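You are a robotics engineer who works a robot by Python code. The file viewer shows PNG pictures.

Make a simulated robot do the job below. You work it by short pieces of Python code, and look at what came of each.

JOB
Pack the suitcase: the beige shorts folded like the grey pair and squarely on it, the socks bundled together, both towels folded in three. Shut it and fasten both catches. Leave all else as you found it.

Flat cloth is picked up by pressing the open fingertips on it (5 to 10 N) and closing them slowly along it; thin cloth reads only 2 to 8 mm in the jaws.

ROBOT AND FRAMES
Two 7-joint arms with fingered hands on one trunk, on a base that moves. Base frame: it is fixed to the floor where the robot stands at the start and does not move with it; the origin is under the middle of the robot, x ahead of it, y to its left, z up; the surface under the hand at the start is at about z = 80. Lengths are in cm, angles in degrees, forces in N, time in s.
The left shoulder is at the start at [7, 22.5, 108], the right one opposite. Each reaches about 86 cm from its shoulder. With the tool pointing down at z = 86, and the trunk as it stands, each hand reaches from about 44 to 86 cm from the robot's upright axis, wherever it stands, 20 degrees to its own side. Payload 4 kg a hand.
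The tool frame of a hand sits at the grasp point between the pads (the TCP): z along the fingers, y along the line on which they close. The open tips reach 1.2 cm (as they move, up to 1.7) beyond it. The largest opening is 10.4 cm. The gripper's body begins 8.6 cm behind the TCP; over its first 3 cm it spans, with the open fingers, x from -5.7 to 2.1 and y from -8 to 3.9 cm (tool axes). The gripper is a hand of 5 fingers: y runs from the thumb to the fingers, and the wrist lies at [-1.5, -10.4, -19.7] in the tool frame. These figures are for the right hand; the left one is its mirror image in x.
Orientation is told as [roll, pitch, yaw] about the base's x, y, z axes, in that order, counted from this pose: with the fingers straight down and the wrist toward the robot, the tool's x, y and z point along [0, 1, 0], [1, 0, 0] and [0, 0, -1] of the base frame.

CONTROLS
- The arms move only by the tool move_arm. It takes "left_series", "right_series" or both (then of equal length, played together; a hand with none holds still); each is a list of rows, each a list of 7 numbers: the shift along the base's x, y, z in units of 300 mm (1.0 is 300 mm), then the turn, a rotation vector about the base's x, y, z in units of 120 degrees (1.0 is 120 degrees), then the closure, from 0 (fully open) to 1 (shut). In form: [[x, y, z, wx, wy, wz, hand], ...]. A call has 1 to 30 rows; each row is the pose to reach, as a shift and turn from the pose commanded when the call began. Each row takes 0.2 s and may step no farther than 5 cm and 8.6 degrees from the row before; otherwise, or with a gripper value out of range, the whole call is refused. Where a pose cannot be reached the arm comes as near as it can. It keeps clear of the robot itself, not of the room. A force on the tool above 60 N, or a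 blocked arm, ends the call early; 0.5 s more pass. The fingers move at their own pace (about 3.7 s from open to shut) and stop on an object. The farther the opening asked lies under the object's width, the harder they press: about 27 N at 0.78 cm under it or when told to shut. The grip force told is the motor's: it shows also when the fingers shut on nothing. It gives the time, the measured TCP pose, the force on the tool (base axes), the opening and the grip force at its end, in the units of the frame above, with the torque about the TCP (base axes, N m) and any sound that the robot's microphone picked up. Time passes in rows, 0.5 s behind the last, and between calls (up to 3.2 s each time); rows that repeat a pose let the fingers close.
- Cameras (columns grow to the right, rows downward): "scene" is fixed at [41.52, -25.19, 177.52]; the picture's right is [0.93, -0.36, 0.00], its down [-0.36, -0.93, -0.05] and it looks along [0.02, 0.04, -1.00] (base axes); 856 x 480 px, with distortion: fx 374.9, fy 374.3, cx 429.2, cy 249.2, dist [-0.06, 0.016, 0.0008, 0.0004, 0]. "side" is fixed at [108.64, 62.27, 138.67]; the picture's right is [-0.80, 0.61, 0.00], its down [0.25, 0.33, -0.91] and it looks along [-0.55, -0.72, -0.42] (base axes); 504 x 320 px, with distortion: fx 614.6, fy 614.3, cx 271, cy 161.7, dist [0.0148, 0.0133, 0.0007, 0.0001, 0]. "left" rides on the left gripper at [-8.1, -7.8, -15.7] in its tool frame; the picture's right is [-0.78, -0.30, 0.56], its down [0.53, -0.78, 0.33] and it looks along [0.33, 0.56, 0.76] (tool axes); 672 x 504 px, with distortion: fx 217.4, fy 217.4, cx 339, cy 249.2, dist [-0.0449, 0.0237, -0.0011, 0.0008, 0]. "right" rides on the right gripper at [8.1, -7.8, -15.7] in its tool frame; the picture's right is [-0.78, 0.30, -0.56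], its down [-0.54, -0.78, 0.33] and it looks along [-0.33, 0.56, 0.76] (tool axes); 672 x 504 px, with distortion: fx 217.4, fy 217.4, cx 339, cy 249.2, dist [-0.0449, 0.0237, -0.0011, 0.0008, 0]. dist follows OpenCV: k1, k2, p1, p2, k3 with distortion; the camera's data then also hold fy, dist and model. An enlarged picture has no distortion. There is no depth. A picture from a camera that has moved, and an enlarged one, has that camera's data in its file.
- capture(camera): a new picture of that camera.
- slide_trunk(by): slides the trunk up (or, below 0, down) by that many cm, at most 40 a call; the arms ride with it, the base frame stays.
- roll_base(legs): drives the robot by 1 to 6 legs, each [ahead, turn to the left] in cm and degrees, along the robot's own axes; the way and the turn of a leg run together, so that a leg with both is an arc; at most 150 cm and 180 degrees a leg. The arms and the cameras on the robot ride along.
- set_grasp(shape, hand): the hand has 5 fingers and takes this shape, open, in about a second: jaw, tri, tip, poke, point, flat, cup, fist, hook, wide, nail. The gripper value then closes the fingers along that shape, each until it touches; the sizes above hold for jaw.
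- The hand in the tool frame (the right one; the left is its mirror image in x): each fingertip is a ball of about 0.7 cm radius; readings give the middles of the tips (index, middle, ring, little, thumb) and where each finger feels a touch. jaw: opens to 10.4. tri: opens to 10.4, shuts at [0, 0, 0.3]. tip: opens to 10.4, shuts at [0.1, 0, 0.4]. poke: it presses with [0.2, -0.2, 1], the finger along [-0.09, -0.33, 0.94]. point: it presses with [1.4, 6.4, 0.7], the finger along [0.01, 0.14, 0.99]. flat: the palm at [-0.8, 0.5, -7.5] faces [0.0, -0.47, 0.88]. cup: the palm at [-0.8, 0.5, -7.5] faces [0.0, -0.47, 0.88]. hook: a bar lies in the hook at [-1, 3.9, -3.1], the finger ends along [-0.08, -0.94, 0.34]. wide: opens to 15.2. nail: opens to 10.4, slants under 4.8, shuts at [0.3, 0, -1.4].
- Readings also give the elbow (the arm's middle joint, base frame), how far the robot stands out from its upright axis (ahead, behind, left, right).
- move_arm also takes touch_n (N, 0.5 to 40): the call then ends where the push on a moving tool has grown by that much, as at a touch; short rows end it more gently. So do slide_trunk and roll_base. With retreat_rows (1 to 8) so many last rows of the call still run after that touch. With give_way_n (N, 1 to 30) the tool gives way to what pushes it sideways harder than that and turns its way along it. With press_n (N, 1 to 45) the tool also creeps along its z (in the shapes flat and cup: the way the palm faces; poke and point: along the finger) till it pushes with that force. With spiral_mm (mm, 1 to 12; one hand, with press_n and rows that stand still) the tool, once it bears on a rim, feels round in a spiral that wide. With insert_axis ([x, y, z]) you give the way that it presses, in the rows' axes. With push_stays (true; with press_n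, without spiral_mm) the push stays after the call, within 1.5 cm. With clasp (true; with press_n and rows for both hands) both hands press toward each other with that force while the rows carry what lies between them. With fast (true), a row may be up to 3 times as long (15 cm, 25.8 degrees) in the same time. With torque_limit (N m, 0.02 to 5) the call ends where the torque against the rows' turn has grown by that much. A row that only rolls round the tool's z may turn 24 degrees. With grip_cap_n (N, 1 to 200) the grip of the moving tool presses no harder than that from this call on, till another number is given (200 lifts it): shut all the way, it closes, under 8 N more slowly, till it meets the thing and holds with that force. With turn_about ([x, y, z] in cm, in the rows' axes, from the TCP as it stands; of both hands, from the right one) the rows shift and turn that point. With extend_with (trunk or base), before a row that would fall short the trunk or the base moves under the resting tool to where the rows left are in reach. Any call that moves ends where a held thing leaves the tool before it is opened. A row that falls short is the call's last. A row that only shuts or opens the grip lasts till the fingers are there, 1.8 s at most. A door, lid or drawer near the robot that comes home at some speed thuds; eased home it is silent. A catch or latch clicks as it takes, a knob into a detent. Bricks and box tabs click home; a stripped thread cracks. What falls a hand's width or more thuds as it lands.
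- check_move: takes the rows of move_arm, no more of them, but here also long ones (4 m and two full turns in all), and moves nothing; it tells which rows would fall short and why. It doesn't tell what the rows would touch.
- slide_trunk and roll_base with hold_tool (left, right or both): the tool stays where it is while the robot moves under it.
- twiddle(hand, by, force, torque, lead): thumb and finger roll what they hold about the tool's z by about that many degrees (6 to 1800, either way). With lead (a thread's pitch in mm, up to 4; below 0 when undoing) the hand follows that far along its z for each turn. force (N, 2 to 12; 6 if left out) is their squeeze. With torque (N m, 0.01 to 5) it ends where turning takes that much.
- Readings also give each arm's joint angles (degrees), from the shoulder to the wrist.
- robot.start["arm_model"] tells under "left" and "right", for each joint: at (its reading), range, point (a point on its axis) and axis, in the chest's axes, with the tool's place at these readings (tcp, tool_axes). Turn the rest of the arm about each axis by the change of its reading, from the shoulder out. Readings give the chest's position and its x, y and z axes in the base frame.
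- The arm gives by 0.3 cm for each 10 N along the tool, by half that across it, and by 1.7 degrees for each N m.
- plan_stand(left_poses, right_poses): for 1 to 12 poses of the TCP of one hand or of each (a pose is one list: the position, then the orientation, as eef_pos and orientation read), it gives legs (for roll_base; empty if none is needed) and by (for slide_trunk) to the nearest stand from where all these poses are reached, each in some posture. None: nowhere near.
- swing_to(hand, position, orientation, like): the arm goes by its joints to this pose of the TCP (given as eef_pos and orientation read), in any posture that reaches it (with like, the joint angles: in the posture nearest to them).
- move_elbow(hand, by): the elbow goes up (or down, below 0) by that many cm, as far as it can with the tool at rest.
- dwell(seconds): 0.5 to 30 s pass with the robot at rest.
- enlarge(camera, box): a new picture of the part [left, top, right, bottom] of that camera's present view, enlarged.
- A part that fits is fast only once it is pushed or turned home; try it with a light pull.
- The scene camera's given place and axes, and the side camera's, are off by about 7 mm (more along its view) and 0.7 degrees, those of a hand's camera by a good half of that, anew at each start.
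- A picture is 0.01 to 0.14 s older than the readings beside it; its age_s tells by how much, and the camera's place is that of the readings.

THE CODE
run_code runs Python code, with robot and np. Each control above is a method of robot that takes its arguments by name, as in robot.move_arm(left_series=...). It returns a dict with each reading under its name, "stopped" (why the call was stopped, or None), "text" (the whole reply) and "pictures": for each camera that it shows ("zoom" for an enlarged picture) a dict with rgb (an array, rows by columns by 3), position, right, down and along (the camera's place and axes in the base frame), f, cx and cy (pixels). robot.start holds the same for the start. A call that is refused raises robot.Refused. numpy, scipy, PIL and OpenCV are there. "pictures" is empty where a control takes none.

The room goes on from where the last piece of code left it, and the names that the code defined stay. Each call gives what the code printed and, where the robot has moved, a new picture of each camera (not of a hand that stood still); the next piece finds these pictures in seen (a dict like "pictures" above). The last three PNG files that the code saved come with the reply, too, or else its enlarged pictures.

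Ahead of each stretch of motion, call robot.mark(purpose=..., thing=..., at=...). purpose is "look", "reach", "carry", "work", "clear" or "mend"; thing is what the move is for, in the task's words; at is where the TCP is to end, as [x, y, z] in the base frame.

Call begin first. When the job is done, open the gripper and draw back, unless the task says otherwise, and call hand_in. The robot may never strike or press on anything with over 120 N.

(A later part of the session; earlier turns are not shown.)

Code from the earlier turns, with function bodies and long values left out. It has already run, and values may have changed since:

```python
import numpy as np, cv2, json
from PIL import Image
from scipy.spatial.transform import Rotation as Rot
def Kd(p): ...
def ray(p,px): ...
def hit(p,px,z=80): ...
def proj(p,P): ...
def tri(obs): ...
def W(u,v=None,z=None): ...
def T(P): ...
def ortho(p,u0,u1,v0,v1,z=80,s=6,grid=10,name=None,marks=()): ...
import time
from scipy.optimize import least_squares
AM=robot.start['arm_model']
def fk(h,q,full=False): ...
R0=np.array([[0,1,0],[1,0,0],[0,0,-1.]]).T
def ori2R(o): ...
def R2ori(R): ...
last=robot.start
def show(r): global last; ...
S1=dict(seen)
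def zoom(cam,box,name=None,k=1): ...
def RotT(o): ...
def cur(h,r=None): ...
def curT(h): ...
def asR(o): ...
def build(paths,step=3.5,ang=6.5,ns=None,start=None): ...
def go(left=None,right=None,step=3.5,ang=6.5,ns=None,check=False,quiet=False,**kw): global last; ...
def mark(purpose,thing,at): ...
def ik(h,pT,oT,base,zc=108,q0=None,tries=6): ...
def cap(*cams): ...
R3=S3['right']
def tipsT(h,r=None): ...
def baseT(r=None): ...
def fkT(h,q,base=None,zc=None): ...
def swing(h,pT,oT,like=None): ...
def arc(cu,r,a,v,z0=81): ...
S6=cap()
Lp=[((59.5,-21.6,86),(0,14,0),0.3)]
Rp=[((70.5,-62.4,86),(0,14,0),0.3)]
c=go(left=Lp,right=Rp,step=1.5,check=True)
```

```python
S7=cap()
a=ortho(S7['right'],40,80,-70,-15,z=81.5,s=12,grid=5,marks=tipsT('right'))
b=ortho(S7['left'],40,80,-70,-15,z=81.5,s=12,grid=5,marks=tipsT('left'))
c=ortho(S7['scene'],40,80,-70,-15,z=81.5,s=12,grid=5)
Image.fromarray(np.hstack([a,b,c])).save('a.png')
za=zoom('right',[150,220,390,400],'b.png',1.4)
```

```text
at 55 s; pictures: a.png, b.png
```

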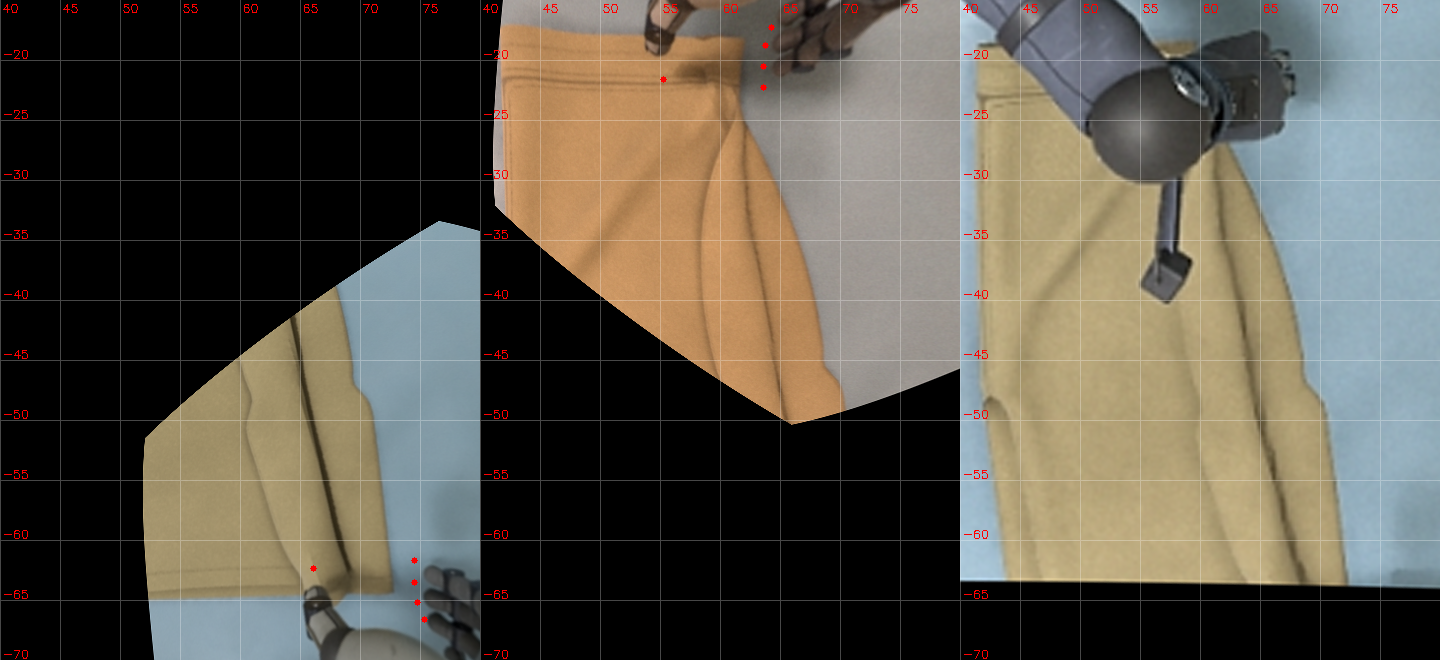

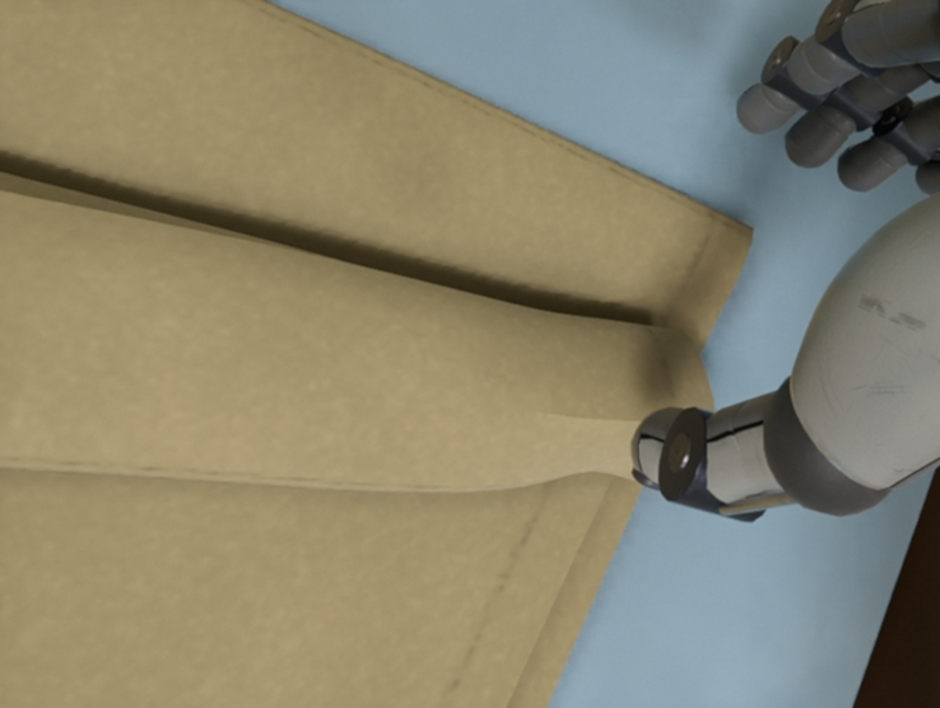

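```python
mark('work','beige shorts',(78,-59,84.1))
Lp=[((60,-33,88),(0,-12,0),0.3),((60,-36,86.5),(0,-25,0),0.3),((60,-36,84.1),(0,-25,0),0.3)]
Rp=[((65,-60,88),(0,-12,0),0.3),((63.8,-59,86.5),(0,-25,0),0.3),((63.8,-59,84.1),(0,-25,0),0.3)]
Lp+=[((73,-36,84.1),None,None),((75,-36,87),None,None)];Rp+=[((78,-59,84.1),None,None),((80,-59,87),None,None)]
c=go(left=Lp,right=Rp,step=3,ns=[0,0,2,10,2],check=True)
if 'every row' in c['text']: r=go(left=Lp,right=Rp,step=3,ns=[0,0,2,10,2])
zc_=zoom('side',[110,60,310,200],'c.png',2)
```

```text
21 rows: every row is in reach
left fingertips at the last pose, as now bent (base frame): [[61.3, -61.9, 88.4], [61.9, -60.3, 88.4], [62.4, -58.7, 88.8], [62.5, -57.1, 90.1], [54.1, -58.6, 84.9]]
right fingertips at the last pose, as now bent (base frame): [[58.5, -84.1, 88.4], [57.9, -85.7, 88.4], [57.2, -87.3, 88.8], [56.3, -88.5, 90.2], [50.8, -81.9, 84.9]]
t=59.8 stop=None
 left T=[ 75. -36.  87.] oriT=[  0.2 -24.6  -0. ] F=[-1.3 -1.7 -0.8] gap=7.44 grip=0.1 q=[74.8, 22.2, -79.5, 79.1, 19.1, -61.6, 70.5]
 right T=[ 80.1 -59.1  87. ] oriT=[ -0.4 -24.9   0.1] F=[ 0.6 -0.3  0.1] gap=7.04 grip=0.0 q=[72.0, 25.2, -70.6, 66.9, 24.0, -48.5, 54.6]
 base T=[  0.8 -42.7] head=-0.4 chest z=108.03
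 >> left joints allow a turn about the tool's z of: [50.0, -90.0] | right joints allow a turn about the tool's z of: [80.0, -30.0]
at 60 s; pictures: scene, right, left, side, c.png
```

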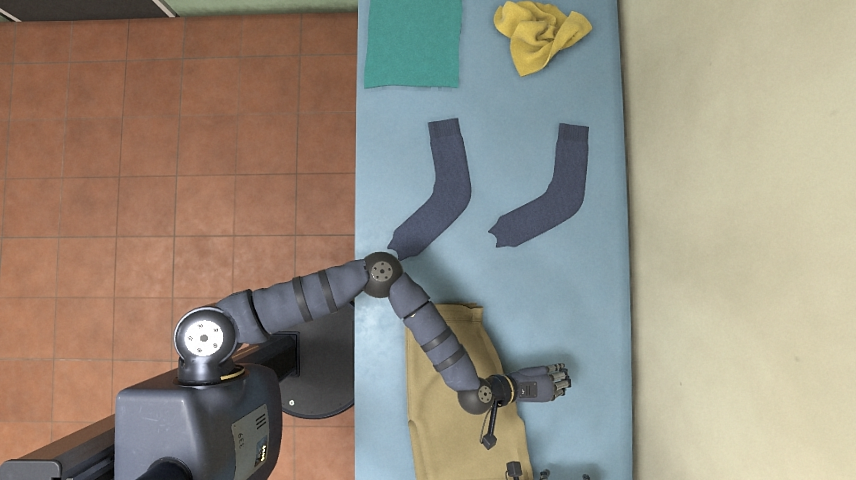

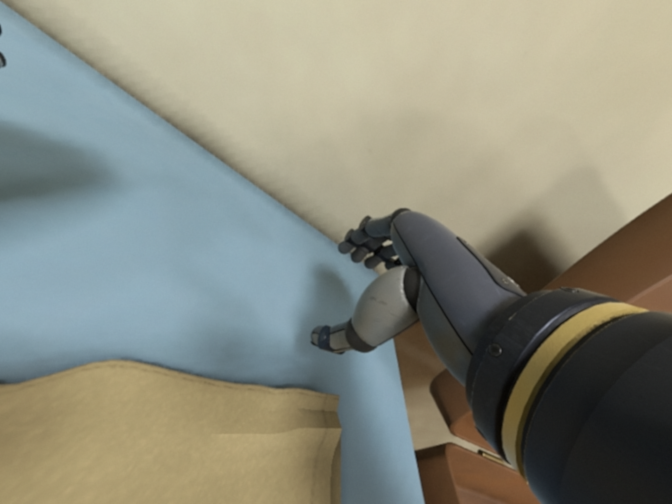

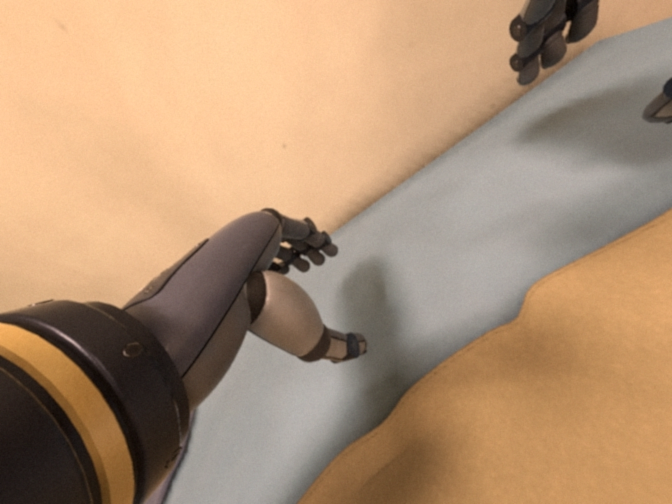

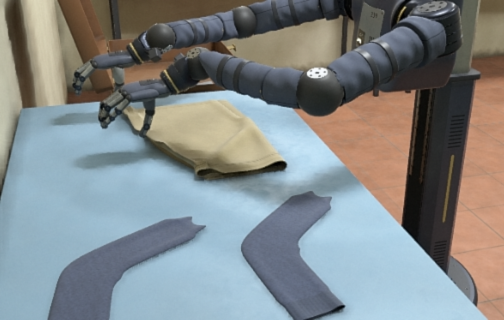

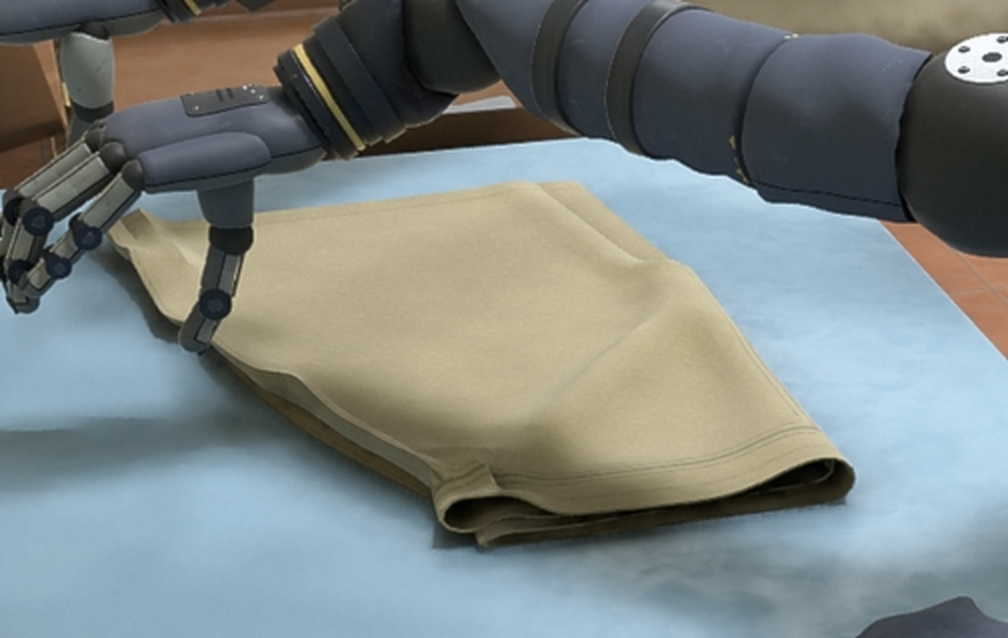

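```python
S8=cap('scene');ortho(S8['scene'],30,85,-66,-10,z=81,s=12,grid=5,name='a.png')
def oriM(yaw=0,pitch=0,lean=0):
    # yaw about z, then pitch about the hand's own sideways axis, lean about its closing axis (table axes, matrix)
    return Rot.from_euler('z',yaw,degrees=True).as_matrix()@Rot.from_euler('y',pitch,degrees=True).as_matrix()@Rot.from_euler('x',lean,degrees=True).as_matrix()@R0
print(oriM(90,0,6)@np.array([0,0,-15.7]))
qL=last['left_joint angles'];qR=last['right_joint angles']
for base in [(-1,-80,40),(-1,-85,45),(0,-75,35)]:
  for zc in (108,):
    print(base,zc)
    for z in (81.5,110):
        print('  L',z,ik('left',(46.5,-44.5,z),oriM(90),base,zc,qL))
        print('  R',z,ik('right',(67.5,-44.5,z),oriM(90,0,6),base,zc,qR))
    b2=(base[0],base[1],-12)
    for p in [(68,110),(68,96),(46,74.5)]:
        print('  L',p,ik('left',(p[0],-89,p[1]),oriM(0),b2,zc,qL))
        print('  R',p,ik('right',(p[0],-110,p[1]),oriM(0,0,6),b2,zc,qR))
```

```text
[ 1.64109687e+00 -3.64396707e-16  1.56139938e+01]
(-1, -80, 40) 108
  L 81.5 (np.float64(0.0), array([  72.,   -5.,  -76.,   67.,   33., -112.,  110.]), array([ 17., -42.,  98.]))
  R 81.5 (np.float64(0.49), array([ 82.,   7., -59.,   7., -86.,  67., 123.]), array([ 45., -73., 104.]))
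  L 110 (np.float64(0.0), array([ 118.,   -9.,  -93.,   52.,   79., -112.,  101.]), array([ 16., -45., 123.]))
  R 110 (np.float64(2.55), array([108.,   7., -76.,   7., -73.,  83., 136.]), array([ 44., -74., 119.]))
  L (68, 110) (np.float64(0.0), array([101.,   6., -63.,  54.,  49., -97.,  50.]), array([ 42., -65., 115.]))
  R (68, 110) (np.float64(0.0), array([ 98.,  14., -51.,  42.,  61., -85.,  12.]), array([  31., -117.,  114.]))
  L (68, 96) (np.float64(0.0), array([ 87.,  12., -69.,  68.,  46., -90.,  60.]), array([ 44., -61., 107.]))
  R (68, 96) (np.float64(0.0), array([ 83.,  23., -58.,  59.,  61., -74.,  20.]), array([  29., -121.,  105.]))
  L (46, 74.5) (np.float64(0.0), array([  60.,   19.,  -84.,  110.,   25., -101.,   95.]), array([ 39., -57.,  92.]))
  R (46, 74.5) (np.float64(0.0), array([ 59.,  58., -79., 113.,  43., -54.,  55.]), array([  12., -133.,   99.]))
(-1, -85, 45) 108
  L 81.5 (np.float64(0.0), array([  72.,   -9.,  -72.,   57.,   27., -106.,  100.]), array([ 15., -47.,  99.]))
  R 81.5 (np.float64(1.26), array([ 82.,   9., -58.,   7., -88.,  64., 125.]), array([ 45., -75., 104.]))
  L 110 (np.float64(0.0), array([ 111.,  -15.,  -79.,   39.,   60., -112.,   88.]), array([ 16., -51., 120.]))
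  R 110 (np.float64(3.26), array([107.,   9., -73.,   7., -78.,  80., 138.]), array([ 44., -76., 118.]))
  L (68, 110) (np.float64(0.0), array([ 99.,  14., -63.,  63.,  52., -99.,  50.]), array([ 43., -65., 114.]))
  R (68, 110) (np.float64(0.0), array([ 98.,  11., -53.,  46.,  60., -85.,  18.]), array([  32., -120.,  114.]))
  L (68, 96) (np.float64(0.0), array([ 86.,  20., -69.,  76.,  48., -90.,  60.]), array([ 43., -61., 106.]))
  R (68, 96) (np.float64(0.0), array([ 83.,  19., -60.,  61.,  59., -75.,  26.]), array([  30., -124.,  105.]))
  L (46, 74.5) (np.float64(0.0), array([ 59.,  28., -84., 117.,  25., -99.,  95.]), array([ 39., -57.,  93.]))
  R (46, 74.5) (np.float64(0.0), array([ 58.,  51., -78., 116.,  38., -60.,  62.]), array([  15., -136.,   97.]))
(0, -75, 35) 108
  L 81.5 (np.float64(0.0), array([  81.,   -0.,  -90.,   77.,   52., -112.,  127.]), array([ 21., -36., 103.]))
  R 81.5 (np.float64(0.0), array([ 74.,  10., -40.,  27.,  73., -73., -49.]), array([ 47., -75., 100.]))
  L 110 (np.float64(0.0), array([ 124.,   -4., -100.,   63.,   92., -112.,  113.]), array([ 18., -40., 126.]))
  R 110 (np.float64(1.46), array([108.,   5., -81.,   7., -67.,  86., 134.]), array([ 45., -72., 119.]))
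  L (68, 110) (np.float64(0.0), array([102.,  -3., -62.,  45.,  47., -96.,  51.]), array([ 42., -65., 116.]))
  R (68, 110) (np.float64(0.0), array([ 98.,  19., -50.,  41.,  62., -85.,   7.]), array([  31., -114.,  114.]))
  L (68, 96) (np.float64(0.0), array([ 87.,   4., -69.,  61.,  43., -90.,  61.]), array([ 44., -61., 107.]))
  R (68, 96) (np.float64(0.0), array([ 82.,  27., -56.,  58.,  64., -74.,  14.]), array([  29., -118.,  105.]))
  L (46, 74.5) (np.float64(0.0), array([  60.,   10.,  -84.,  103.,   24., -102.,   95.]), array([ 40., -57.,  92.]))
  R (46, 74.5) (np.float64(0.0), array([ 60.,  65., -79., 112.,  49., -47.,  48.]), array([  10., -130.,  100.]))
at 60 s; pictures: a.png
```

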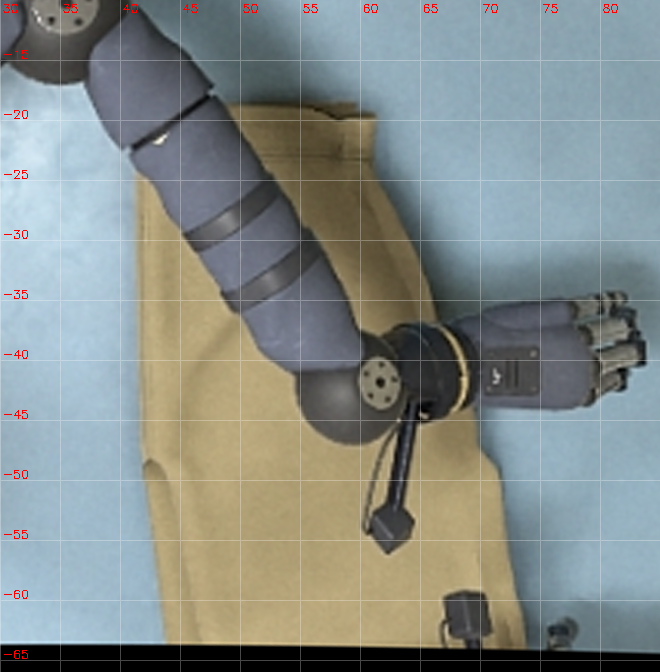

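```python
def boxd(p,b): 
    dx=max(b[0]-p[0],0,p[0]-b[1]);dy=max(b[2]-p[1],0,p[1]-b[3]);return np.hypot(dx,dy)
LEGS=[(30.5,35.5,-73.5,-68.5),(32,38,-85,-79),(32,38,-143,-137)]
def legclear(p): return min(boxd(p,b) for b in LEGS)-27
def ikm(h,pT,oT,base,zc=108,q0=None):
    """pose reached with most margin to the joint ends, near q0"""
    bu,bv,hd=base;Rb=Rot.from_euler('z',hd,degrees=True).as_matrix()
    P=Rb.T@(np.array(pT,float)-[bu,bv,zc]);o=np.array(oT,float);R=Rb.T@(o if o.shape==(3,3) else ori2R(o))
    rg=np.array(AM[h]['range']);s=np.array(q0 if q0 is not None else [70,35,-68,85,50,-80,50.],float)
    def f(q):
        p,A=fk(h,q);m=np.minimum(q-rg[:,0],rg[:,1]-q)
        return np.r_[3*(p-P),60*Rot.from_matrix(A@R.T).as_rotvec(),0.002*(q-s),0.02*np.maximum(0,25-m)]
    so=least_squares(f,np.clip(s,rg[:,0]+1,rg[:,1]-1),bounds=(rg[:,0],rg[:,1]),max_nfev=40)
    q=so.x;e=np.linalg.norm(so.fun[:6])/3;m=np.minimum(q-rg[:,0],rg[:,1]-q).min()
    p,A,pts=fk(h,q,True)
    return round(float(m if e<0.3 else -e),1),q.round(0),(Rb@pts[3]+[bu,bv,zc]).round(0)
res=[]
t0=time.time()
for bv in (-84,-76,-68,-60,-52):
    bu=max(u for u in np.arange(-3,9.1,0.5) if legclear((u,bv))>=2.5)
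    for hd in (25,35,45,55):
        for zc in (108,118):
            a=ikm('left',(46.5,-44.5,81.5),oriM(90),(bu,bv,hd),zc,[70,0,-76,70,35,-100,100])
            b=ikm('right',(67.5,-44.5,81.5),oriM(90,0,4),(bu,bv,hd),zc,[74,15,-50,40,70,-73,-40])
            res.append((min(a[0],b[0]),bu,bv,hd,zc,a,b))
res.sort(key=lambda x:-x[0])
for x in res[:10]: print(x)
print(time.time()-t0)
```

```text
(21.7, np.float64(1.0), -68, 25, 108, (21.7, array([ 105.,   -1., -120.,   88.,   88.,  -93.,  150.]), array([ 28., -33., 116.])), (31.5, array([ 71.,   8., -47.,  37.,  76., -74., -48.]), array([ 47., -75.,  99.])))
(20.9, np.float64(1.0), -76, 35, 108, (20.9, array([ 100.,   -2., -115.,   80.,   79.,  -93.,  136.]), array([ 22., -37., 113.])), (32.6, array([ 72.,  12., -46.,  35.,  75., -71., -44.]), array([ 49., -77.,  99.])))
(19.3, np.float64(2.5), -84, 45, 108, (19.3, array([  93.,   -4., -108.,   71.,   67.,  -93.,  121.]), array([ 18., -43., 109.])), (33.8, array([ 71.,  17., -45.,  36.,  74., -68., -38.]), array([ 51., -79.,  99.])))
(15.5, np.float64(1.0), -68, 25, 118, (20.3, array([  88.,   -1., -118.,   81.,   73.,  -94.,  152.]), array([ 29., -33., 116.])), (15.5, array([ 69.,   2., -47.,  17.,  79., -65., -63.]), array([ 45., -72., 107.])))
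(12.6, np.float64(2.5), -84, 45, 118, (18.5, array([  75.,   -5., -100.,   63.,   48.,  -93.,  119.]), array([ 17., -44., 109.])), (12.6, array([ 69.,   9., -44.,  15.,  77., -58., -55.]), array([ 48., -76., 108.])))
(12.2, np.float64(2.0), -60, 25, 118, (12.2, array([  85.,  -11., -115.,   77.,   75.,  -99.,  157.]), array([ 31., -30., 114.])), (43.0, array([ 57.,  20., -46.,  51.,  78., -69., -51.]), array([ 47., -75., 102.])))
(11.6, np.float64(2.0), -60, 25, 108, (11.6, array([ 104.,  -11., -117.,   84.,   92.,  -97.,  156.]), array([ 31., -31., 115.])), (37.6, array([ 63.,  23., -46.,  59.,  79., -77., -42.]), array([ 48., -76.,  95.])))
(11.2, np.float64(1.0), -68, 35, 108, (11.2, array([ 100.,  -12., -114.,   77.,   82.,  -97.,  142.]), array([ 25., -34., 113.])), (40.3, array([ 64.,  27., -44.,  57.,  78., -75., -38.]), array([ 50., -78.,  96.])))
(10.9, np.float64(1.0), -68, 35, 118, (10.9, array([  82.,  -12., -112.,   70.,   66.,  -97.,  142.]), array([ 25., -35., 113.])), (45.8, array([ 57.,  23., -45.,  48.,  77., -66., -48.]), array([ 48., -77., 102.])))
(9.2, np.float64(1.0), -76, 45, 108, (9.2, array([  94.,  -14., -108.,   68.,   71.,  -96.,  127.]), array([ 19., -40., 109.])), (42.1, array([ 63.,  31., -41.,  55.,  75., -73., -34.]), array([ 52., -79.,  96.])))
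3.640444278717041
at 60 s; pictures: none, as the robot has not moved
```

```python
def relpose(p,M,frm,to):
    """pose that the hand must have at stand `frm` so that it is (p,M) at stand `to`"""
    Rz=Rot.from_euler('z',frm[2]-to[2],degrees=True).as_matrix()
    q=Rz@(np.array(p,float)-[to[0],to[1],0])+[frm[0],frm[1],0]
    return q,Rz@M
B=baseT();tgt=(1,-79,38)
pl,Ml=relpose((46.5,-44.5,90),oriM(90),B,tgt);pr,Mr=relpose((67.6,-44.5,90),oriM(90,0,4),B,tgt)
print(pl,pr)
mark('reach','beige shorts',(67.6,-44.5,90))
c=go(left=[(pl,Ml,0.3)],right=[(pr,Mr,0.3)],check=True)
if 'every row' in c['text']:
    r=go(left=[(pl,Ml,0.3)],right=[(pr,Mr,0.3)])
```

```text
[ 57.89719682 -43.90972839  90.        ] [ 74.43312877 -57.01594655  90.        ]
9 rows: every row is in reach
left fingertips at the last pose, as now bent (base frame): [[42.9, -59.6, 89.6], [42.1, -58.1, 89.6], [41.2, -56.7, 90.0], [40.5, -55.3, 91.3], [35.2, -63.6, 89.7]]
right fingertips at the last pose, as now bent (base frame): [[53.2, -76.6, 89.6], [54.1, -78.0, 89.5], [55.0, -79.4, 89.7], [56.0, -80.7, 91.0], [46.1, -81.6, 89.6]]
t=62.0 stop=None
 left T=[ 57.9 -43.9  90. ] oriT=[-0.4 -0.2 51.8] F=[ 0.5 -0.8 -0.2] gap=7.44 grip=0.0 q=[89.2, 1.9, -86.0, 77.8, 56.6, -114.9, 120.2]
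 right T=[ 74.4 -57.   90. ] oriT=[ 4.1  0.  51.8] F=[ 0.4 -0.1  0.5] gap=7.04 grip=0.2 q=[85.1, 14.2, -64.4, 30.2, 93.0, -71.4, -40.4]
 base T=[  0.8 -42.7] head=-0.4 chest z=108.05
 >> left joints allow a turn about the tool's z of: [210.0, -60.0] | right joints allow a turn about the tool's z of: [100.0, 0.0]
at 62 s; pictures: scene, right, left, side
```

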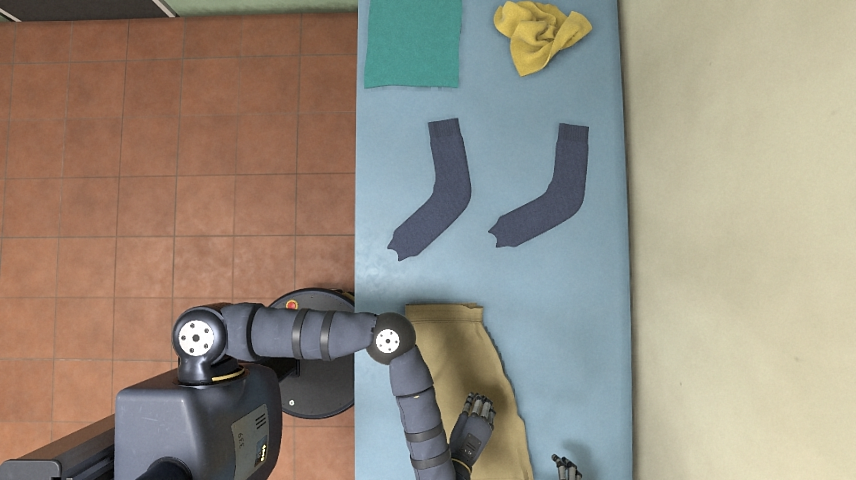

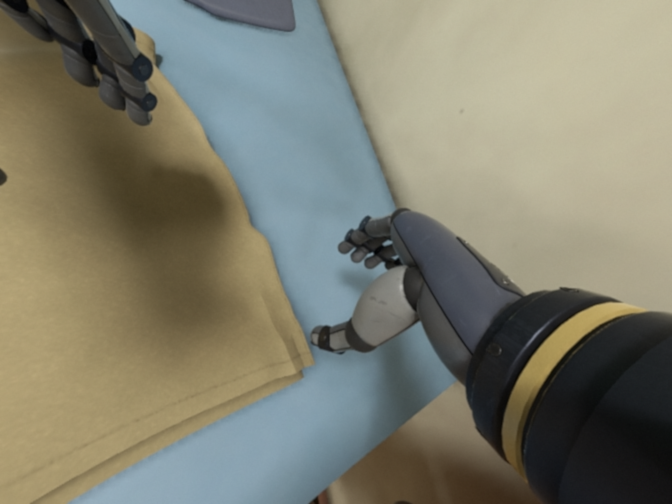

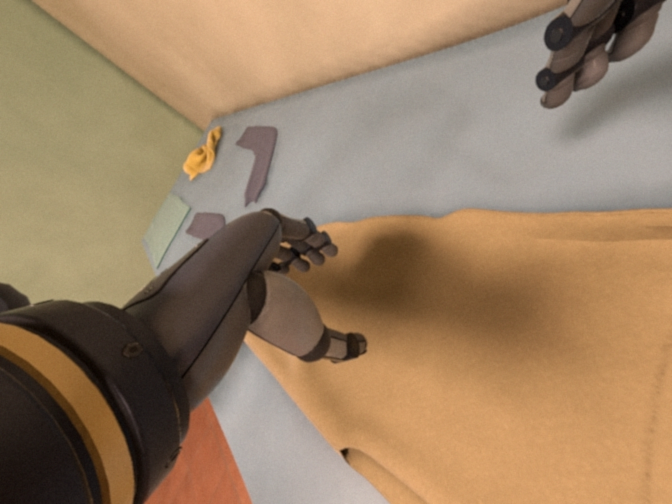

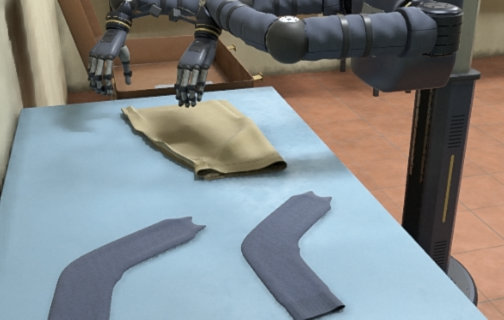

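```python
r=show(robot.roll_base(legs=[[0,90.4],[-36.3,0]]))
S9=cap('scene','side');ortho(S9['scene'],30,85,-66,-10,z=81,s=12,grid=5,name='a.png')
B=baseT()
r=show(robot.roll_base(legs=[[0,38-B[2]]]))
S10=cap('left','right')
a=ortho(S10['right'],35,80,-70,-12,z=81,s=12,grid=5,marks=np.vstack([tipsT('right'),tipsT('left')]))
b=ortho(S10['left'],35,80,-70,-12,z=81,s=12,grid=5,marks=np.vstack([tipsT('right'),tipsT('left')]))
Image.fromarray(np.hstack([a,b])).save('b.png')
```

```text
t=71.9 stop=stopped in leg 2: the robot was blocked (the scanner: something stands in the base's way); the commanded pose is now the measured one
 left T=[ 1.2 -8.9 90. ] oriT=[-1.000e-01 -2.000e-01  1.421e+02] F=[1.5 0.  1. ] gap=7.44 grip=0.0 q=[89.1, 1.8, -85.9, 77.7, 56.4, -115.0, 119.8]
 right T=[14.1  7.7 89.9] oriT=[  4.1   0.  142.2] F=[-0.2  0.7 -0.5] gap=7.04 grip=0.1 q=[85.0, 14.3, -64.3, 30.5, 92.8, -71.3, -40.1]
 base T=[  1.2 -66.3] head=90.1 chest z=108.06
t=74.1 stop=stopped in leg 1: the robot was blocked (the scanner: something stands in the base's way); the commanded pose is now the measured one
 left T=[ 2.  -8.9 90. ] oriT=[-1.000e-01 -2.000e-01  1.413e+02] F=[ 1.6 -0.1  1. ] gap=7.44 grip=0.0 q=[89.1, 1.8, -85.9, 77.7, 56.4, -115.0, 119.8]
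 right T=[15.2  7.5 89.9] oriT=[  4.1   0.  141.4] F=[ 1.  -0.2 -0.7] gap=7.04 grip=0.0 q=[85.0, 14.3, -64.3, 30.5, 92.8, -71.3, -40.1]
 base T=[  0.4 -66.5] head=89.1 chest z=108.06
at 74 s; pictures: scene, right, left, side, a.png, b.png
```

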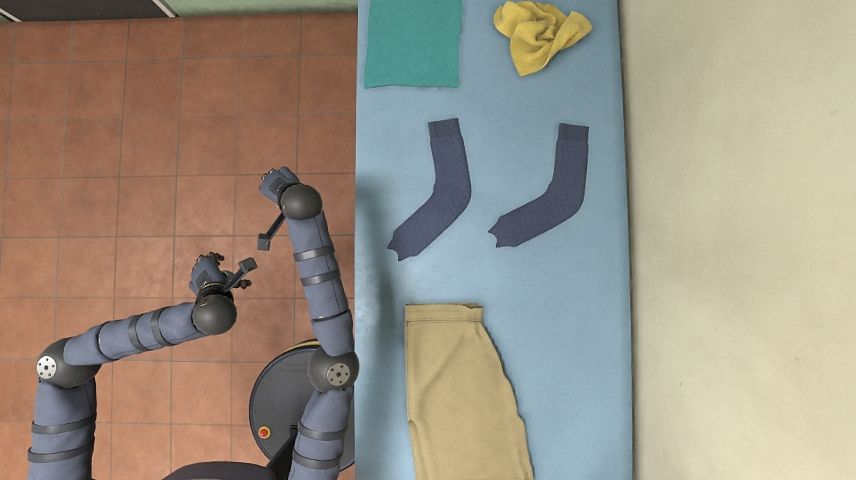

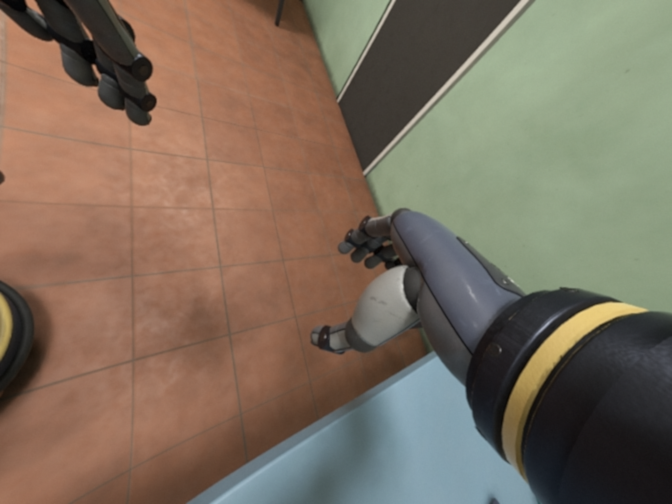

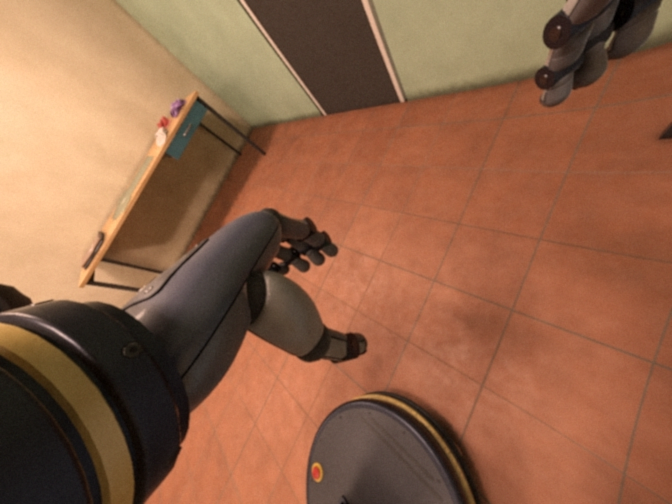

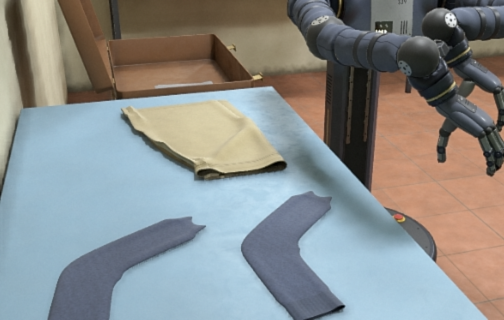

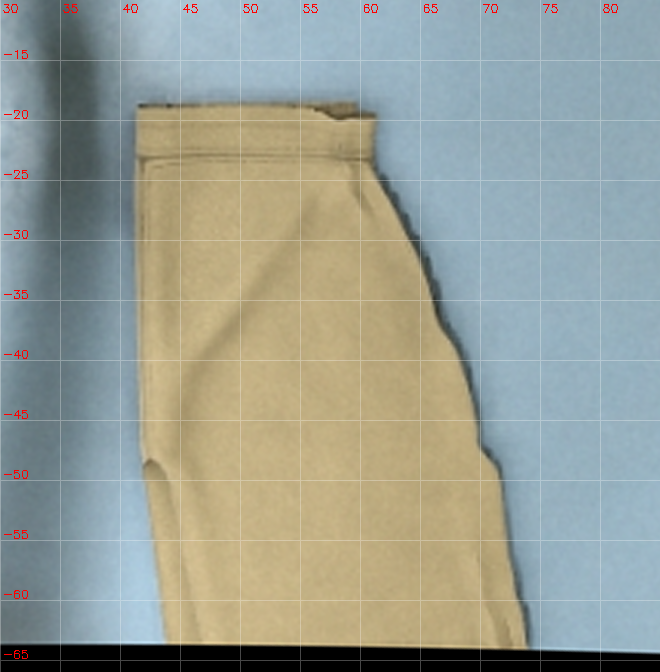

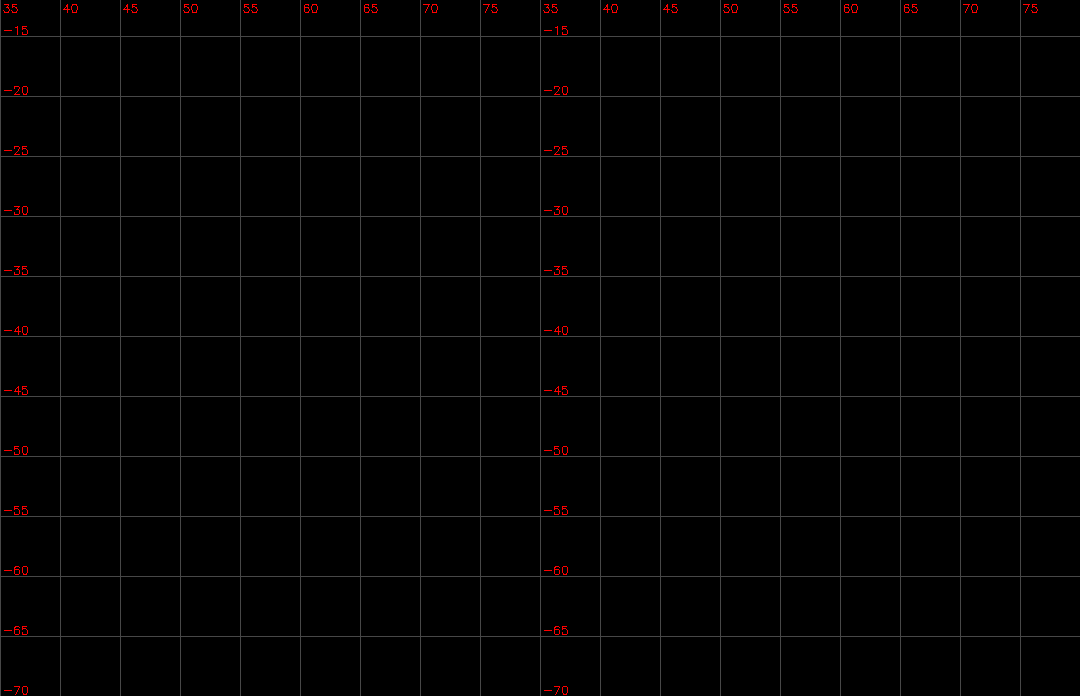

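```python
print(last['text'][-900:])
S11=cap()
a=ortho(S11['left'],-40,45,-110,-25,z=20,s=6,grid=10,marks=[baseT()[:2]])
b=ortho(S11['scene'],-40,45,-110,-25,z=20,s=6,grid=10,marks=[baseT()[:2]])
Image.fromarray(np.hstack([a,b])).save('a.png')
a=ortho(R3,15,50,-95,-55,z=0,s=12,grid=5)
b=ortho(R3,15,50,-95,-55,z=25,s=12,grid=5)
c=ortho(S1['left'],15,50,-95,-55,z=25,s=12,grid=5)
d=ortho(S1['right'],15,50,-95,-55,z=25,s=12,grid=5)
Image.fromarray(np.hstack([a,b,c,d])).save('b.png')
```

```text
9, 77.7, 56.4, -115.0, 119.8]
left_elbow: [-28.1, -17.1, 107.7]
right_eef_pos: [16.84, 1.72, 89.94]
right_orientation: [4.1, 0.0, 121.0]
right_force: [0.9, -0.5, -0.7]
right_wrist_torque: [0.0, -0.07, 0.1]
right_finger_gap: 7.04
right_gripper_force: 0.0
right_shape: jaw
right_fingertips: [[0.69, 4.28, 0.38], [-1.14, 4.29, 0.42], [-2.82, 4.39, -0.01], [-4.29, 4.69, -1.35], [-0.02, -4.45, 0.35]]
right_joint angles: [85.0, 14.3, -64.3, 30.5, 92.8, -71.3, -40.1]
right_elbow: [18.7, -36.0, 106.1]
trunk travel left (down, up): [-57.6, 36.4]
robot x, y, heading: [-22.79, -62.51, 68.7]
stands out: [81.0, 27.0, 31.0, 36.0]
chest position: [-22.53, -62.21, 108.06]
chest axes: [[0.363, 0.9318, -0.0002], [-0.9318, 0.363, 0.0001], [0.0002, 0.0002, 1.0]]
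stops so far: 2
stopped in leg 1: the robot was blocked (the scanner: something stands in the base's way); the commanded pose is now the measured one
at 74 s; pictures: a.png, b.png
```

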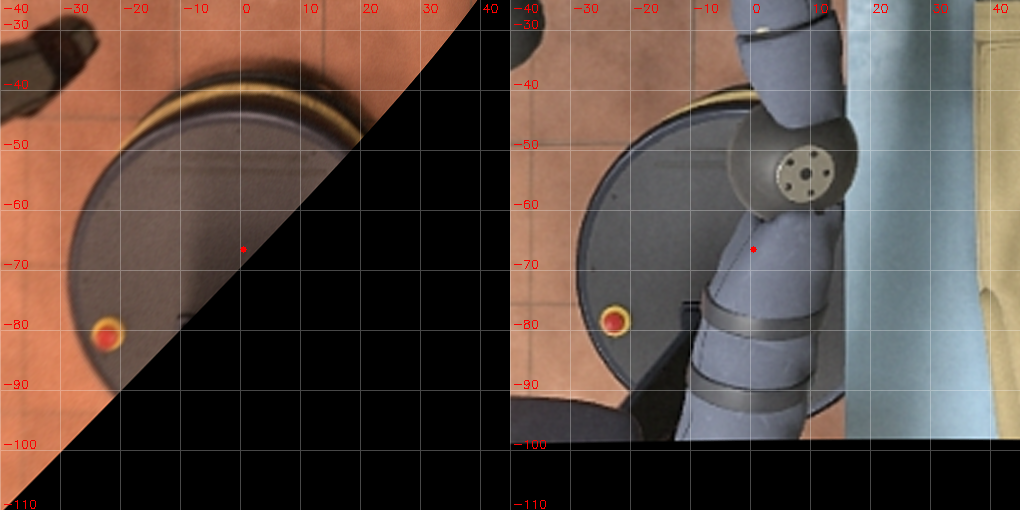

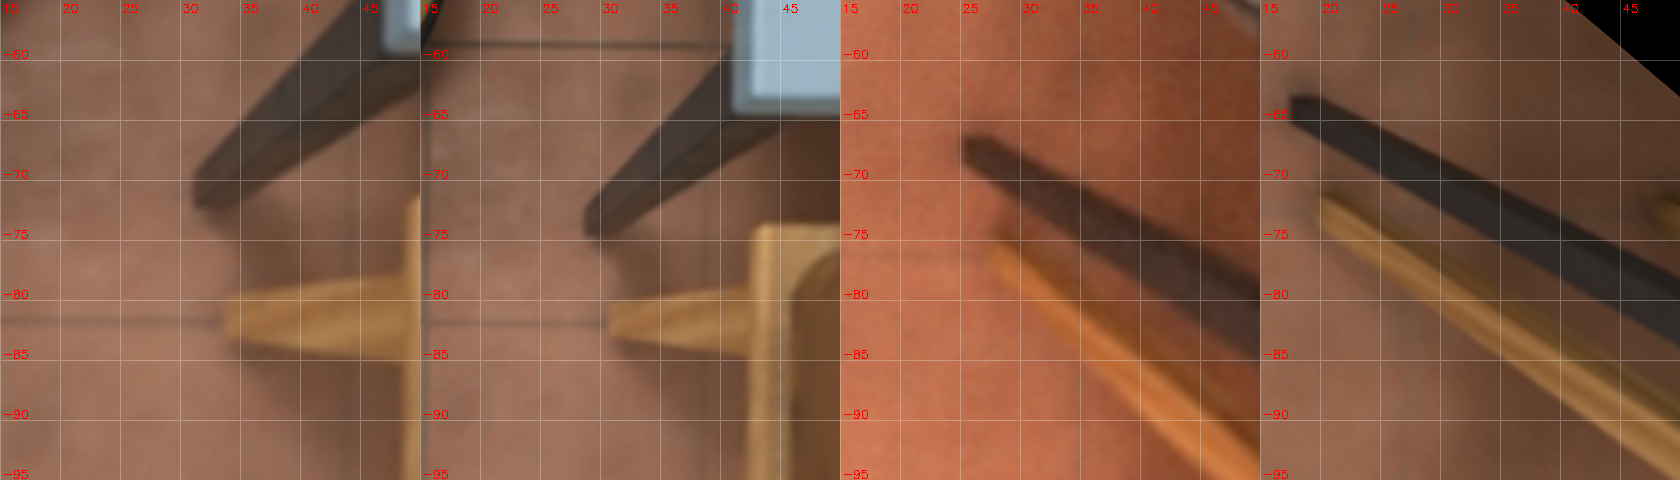

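```python
LEGS=[(31,34.5,-72.6,-69.2),(33.5,37,-83,-79.5),(33.5,37,-142,-138)]
qL=last['left_joint angles'];qR=last['right_joint angles']
for (bu,bv,h1,h2,zc) in [(0.6,-57,25,-20,108),(0.6,-57,25,-20,116),(-2,-76,35,-12,108),(-2,-74,36,-15,110)]:
    print((bu,bv),h1,zc,'clear',round(legclear((bu,bv)),1))
    for z in (81.5,100):
        print('  L',z,ikm('left',(46.5,-44.5,z),oriM(90),(bu,bv,h1),zc,qL))
        print('  R',z,ikm('right',(67,-44.5,z),oriM(90,0,4),(bu,bv,h1),zc,qR))
    for p in [(68,100,-10),(58,88,-5),(46,74.5,0)]:
        print('  L',p,ikm('left',(p[0],-89,p[1]),oriM(0,p[2]),(bu,bv,h2),zc,qL))
        print('  R',p,ikm('right',(p[0],-109.5,p[1]),oriM(0,p[2],4),(bu,bv,h2),zc,qR))
```

```text
(0.6, -57) 25 108 clear 5.8
  L 81.5 (6.4, array([ 102.,  -17., -116.,   77.,   93.,  -98.,  154.]), array([ 30., -31., 114.]))
  R 81.5 (45.5, array([ 71.,  32., -64.,  61.,  96., -69., -44.]), array([ 48., -77.,  99.]))
  L 100 (6.4, array([ 131.,  -17., -116.,   74.,  117., -100.,  139.]), array([ 24., -34., 128.]))
  R 100 (29.6, array([ 89.,  30., -61.,  58.,  99., -85., -35.]), array([ 49., -75., 108.]))
  L (68, 100, -10) (1.2, array([100., -22., -89.,  19.,  54., -75.,  64.]), array([ 38., -62., 113.]))
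  R (68, 100, -10) (10.4, array([ 96.,  16., -66.,  12.,  90., -60., -27.]), array([ 27., -98., 112.]))
  L (58, 88, -5) (12.6, array([ 89., -10., -90.,  57.,  47., -87.,  88.]), array([ 42., -57., 107.]))
  R (58, 88, -5) (57.4, array([ 75.,  43., -63.,  64.,  79., -58.,  -3.]), array([  15., -109.,  102.]))
  L (46, 74.5, 0) (10.6, array([ 73., -12., -95.,  68.,  39., -92., 104.]), array([ 40., -57.,  99.]))
  R (46, 74.5, 0) (59.6, array([ 57.,  60., -67.,  84.,  77., -45.,   3.]), array([   5., -112.,   99.]))
(0.6, -57) 25 116 clear 5.8
  L 81.5 (6.7, array([  87.,  -16., -115.,   72.,   79., -100.,  155.]), array([ 30., -31., 113.]))
  R 81.5 (51.3, array([ 64.,  29., -64.,  54.,  95., -64., -51.]), array([ 47., -76., 104.]))
  L 100 (6.7, array([ 119.,  -16., -115.,   78.,  107.,  -99.,  148.]), array([ 27., -32., 130.]))
  R 100 (37.1, array([ 81.,  32., -63.,  62.,  98., -78., -38.]), array([ 49., -77., 112.]))
  L (68, 100, -10) (5.0, array([ 92., -18., -90.,  28.,  48., -73.,  72.]), array([ 40., -60., 117.]))
  R (68, 100, -10) (22.1, array([ 86.,  21., -65.,  24.,  88., -53., -24.]), array([  26., -101.,  115.]))
  L (58, 88, -5) (11.6, array([ 79., -11., -91.,  54.,  39., -83.,  90.]), array([ 41., -57., 110.]))
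  R (58, 88, -5) (59.4, array([ 66.,  41., -62.,  61.,  77., -50.,  -6.]), array([  15., -108.,  107.]))
  L (46, 74.5, 0) (8.6, array([ 61., -14., -93.,  59.,  26., -86., 101.]), array([ 37., -57., 101.]))
  R (46, 74.5, 0) (67.9, array([ 49.,  54., -66.,  76.,  76., -37.,  -2.]), array([   6., -110.,  103.]))
(-2, -76) 35 108 clear 6.2
  L 81.5 (17.5, array([  97.,   -5., -113.,   70.,   77.,  -94.,  131.]), array([ 20., -39., 111.]))
  R 81.5 (6.8, array([ 82.,   5., -63.,   9.,  96., -67., -59.]), array([ 44., -73., 104.]))
  L 100 (15.7, array([ 123.,   -7., -117.,   67.,  100.,  -96.,  119.]), array([ 17., -42., 125.]))
  R 100 (-0.6, array([ 98.,   4., -56.,   8.,  87., -81., -51.]), array([ 44., -72., 114.]))
  L (68, 100, -10) (31.5, array([ 99.,   8., -86.,  66.,  52., -81.,  70.]), array([ 42., -59., 113.]))
  R (68, 100, -10) (49.8, array([ 86.,  29., -63.,  64.,  63., -65.,  20.]), array([  26., -120.,  107.]))
  L (58, 88, -5) (28.1, array([ 90.,  13., -92.,  89.,  48., -87.,  89.]), array([ 43., -57., 108.]))
  R (58, 88, -5) (49.7, array([ 69.,  44., -61.,  92.,  57., -65.,  33.]), array([  19., -126.,  100.]))
  L (46, 74.5, 0) (25.2, array([  78.,   11., -102.,  102.,   40.,  -90.,  109.]), array([ 42., -58., 101.]))
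  R (46, 74.5, 0) (34.4, array([ 46.,  57., -60., 110.,  45., -58.,  42.]), array([   9., -129.,   95.]))
(-2, -74) 36 110 clear 6.0
  L 81.5 (14.0, array([  93.,   -9., -112.,   68.,   74.,  -95.,  132.]), array([ 21., -38., 111.]))
  R 81.5 (25.3, array([ 76.,  16., -63.,  27.,  94., -66., -51.]), array([ 47., -75., 103.]))
  L 100 (12.9, array([ 120.,  -10., -115.,   67.,   98.,  -96.,  122.]), array([ 18., -41., 125.]))
  R 100 (24.4, array([ 93.,  15., -63.,  26.,  94., -80., -43.]), array([ 47., -75., 113.]))
  L (68, 100, -10) (33.2, array([ 97.,  10., -87.,  67.,  50., -82.,  73.]), array([ 43., -59., 114.]))
  R (68, 100, -10) (48.8, array([ 86.,  26., -64.,  58.,  65., -61.,  16.]), array([  25., -118.,  109.]))
  L (58, 88, -5) (28.3, array([ 88.,  14., -93.,  88.,  46., -87.,  92.]), array([ 44., -57., 109.]))
  R (58, 88, -5) (53.2, array([ 68.,  41., -62.,  87.,  57., -62.,  28.]), array([  17., -123.,  101.]))
  L (46, 74.5, 0) (25.8, array([  76.,   11., -103.,   99.,   39.,  -89.,  111.]), array([ 42., -58., 102.]))
  R (46, 74.5, 0) (40.1, array([ 46.,  53., -60., 104.,  46., -55.,  37.]), array([   8., -126.,   96.]))
at 74 s; pictures: none, as the robot has not moved
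```

```python
mark('mend','beige shorts',(64,-42,90))
r=show(robot.roll_base(legs=[[6,0],[0,-9.8],[-13.8,0],[0,-43.3]]))
S10=cap('left','right')
mk=np.vstack([tipsT('right'),tipsT('left')])
a=ortho(S10['right'],35,80,-70,-12,z=81,s=12,grid=5,marks=mk)
b=ortho(S10['left'],35,80,-70,-12,z=81,s=12,grid=5,marks=mk)
Image.fromarray(np.hstack([a,b])).save('b.png')
```

```text
t=78.8 stop=None
 left T=[ 44.6 -40.2  89.9] oriT=[-0.1 -0.2 88.6] F=[ 0.8 -1.  -0.5] gap=7.44 grip=0.0 q=[89.0, 1.8, -85.8, 77.6, 56.3, -115.0, 119.7]
 right T=[ 65.6 -40.7  89.9] oriT=[ 4.1  0.  88.7] F=[-0.2 -0.2  1. ] gap=7.04 grip=0.0 q=[84.9, 14.3, -64.1, 30.4, 92.6, -71.3, -40.2]
 base T=[ -1.8 -73.4] head=36.3 chest z=108.06
at 79 s; pictures: scene, right, left, side, b.png
```

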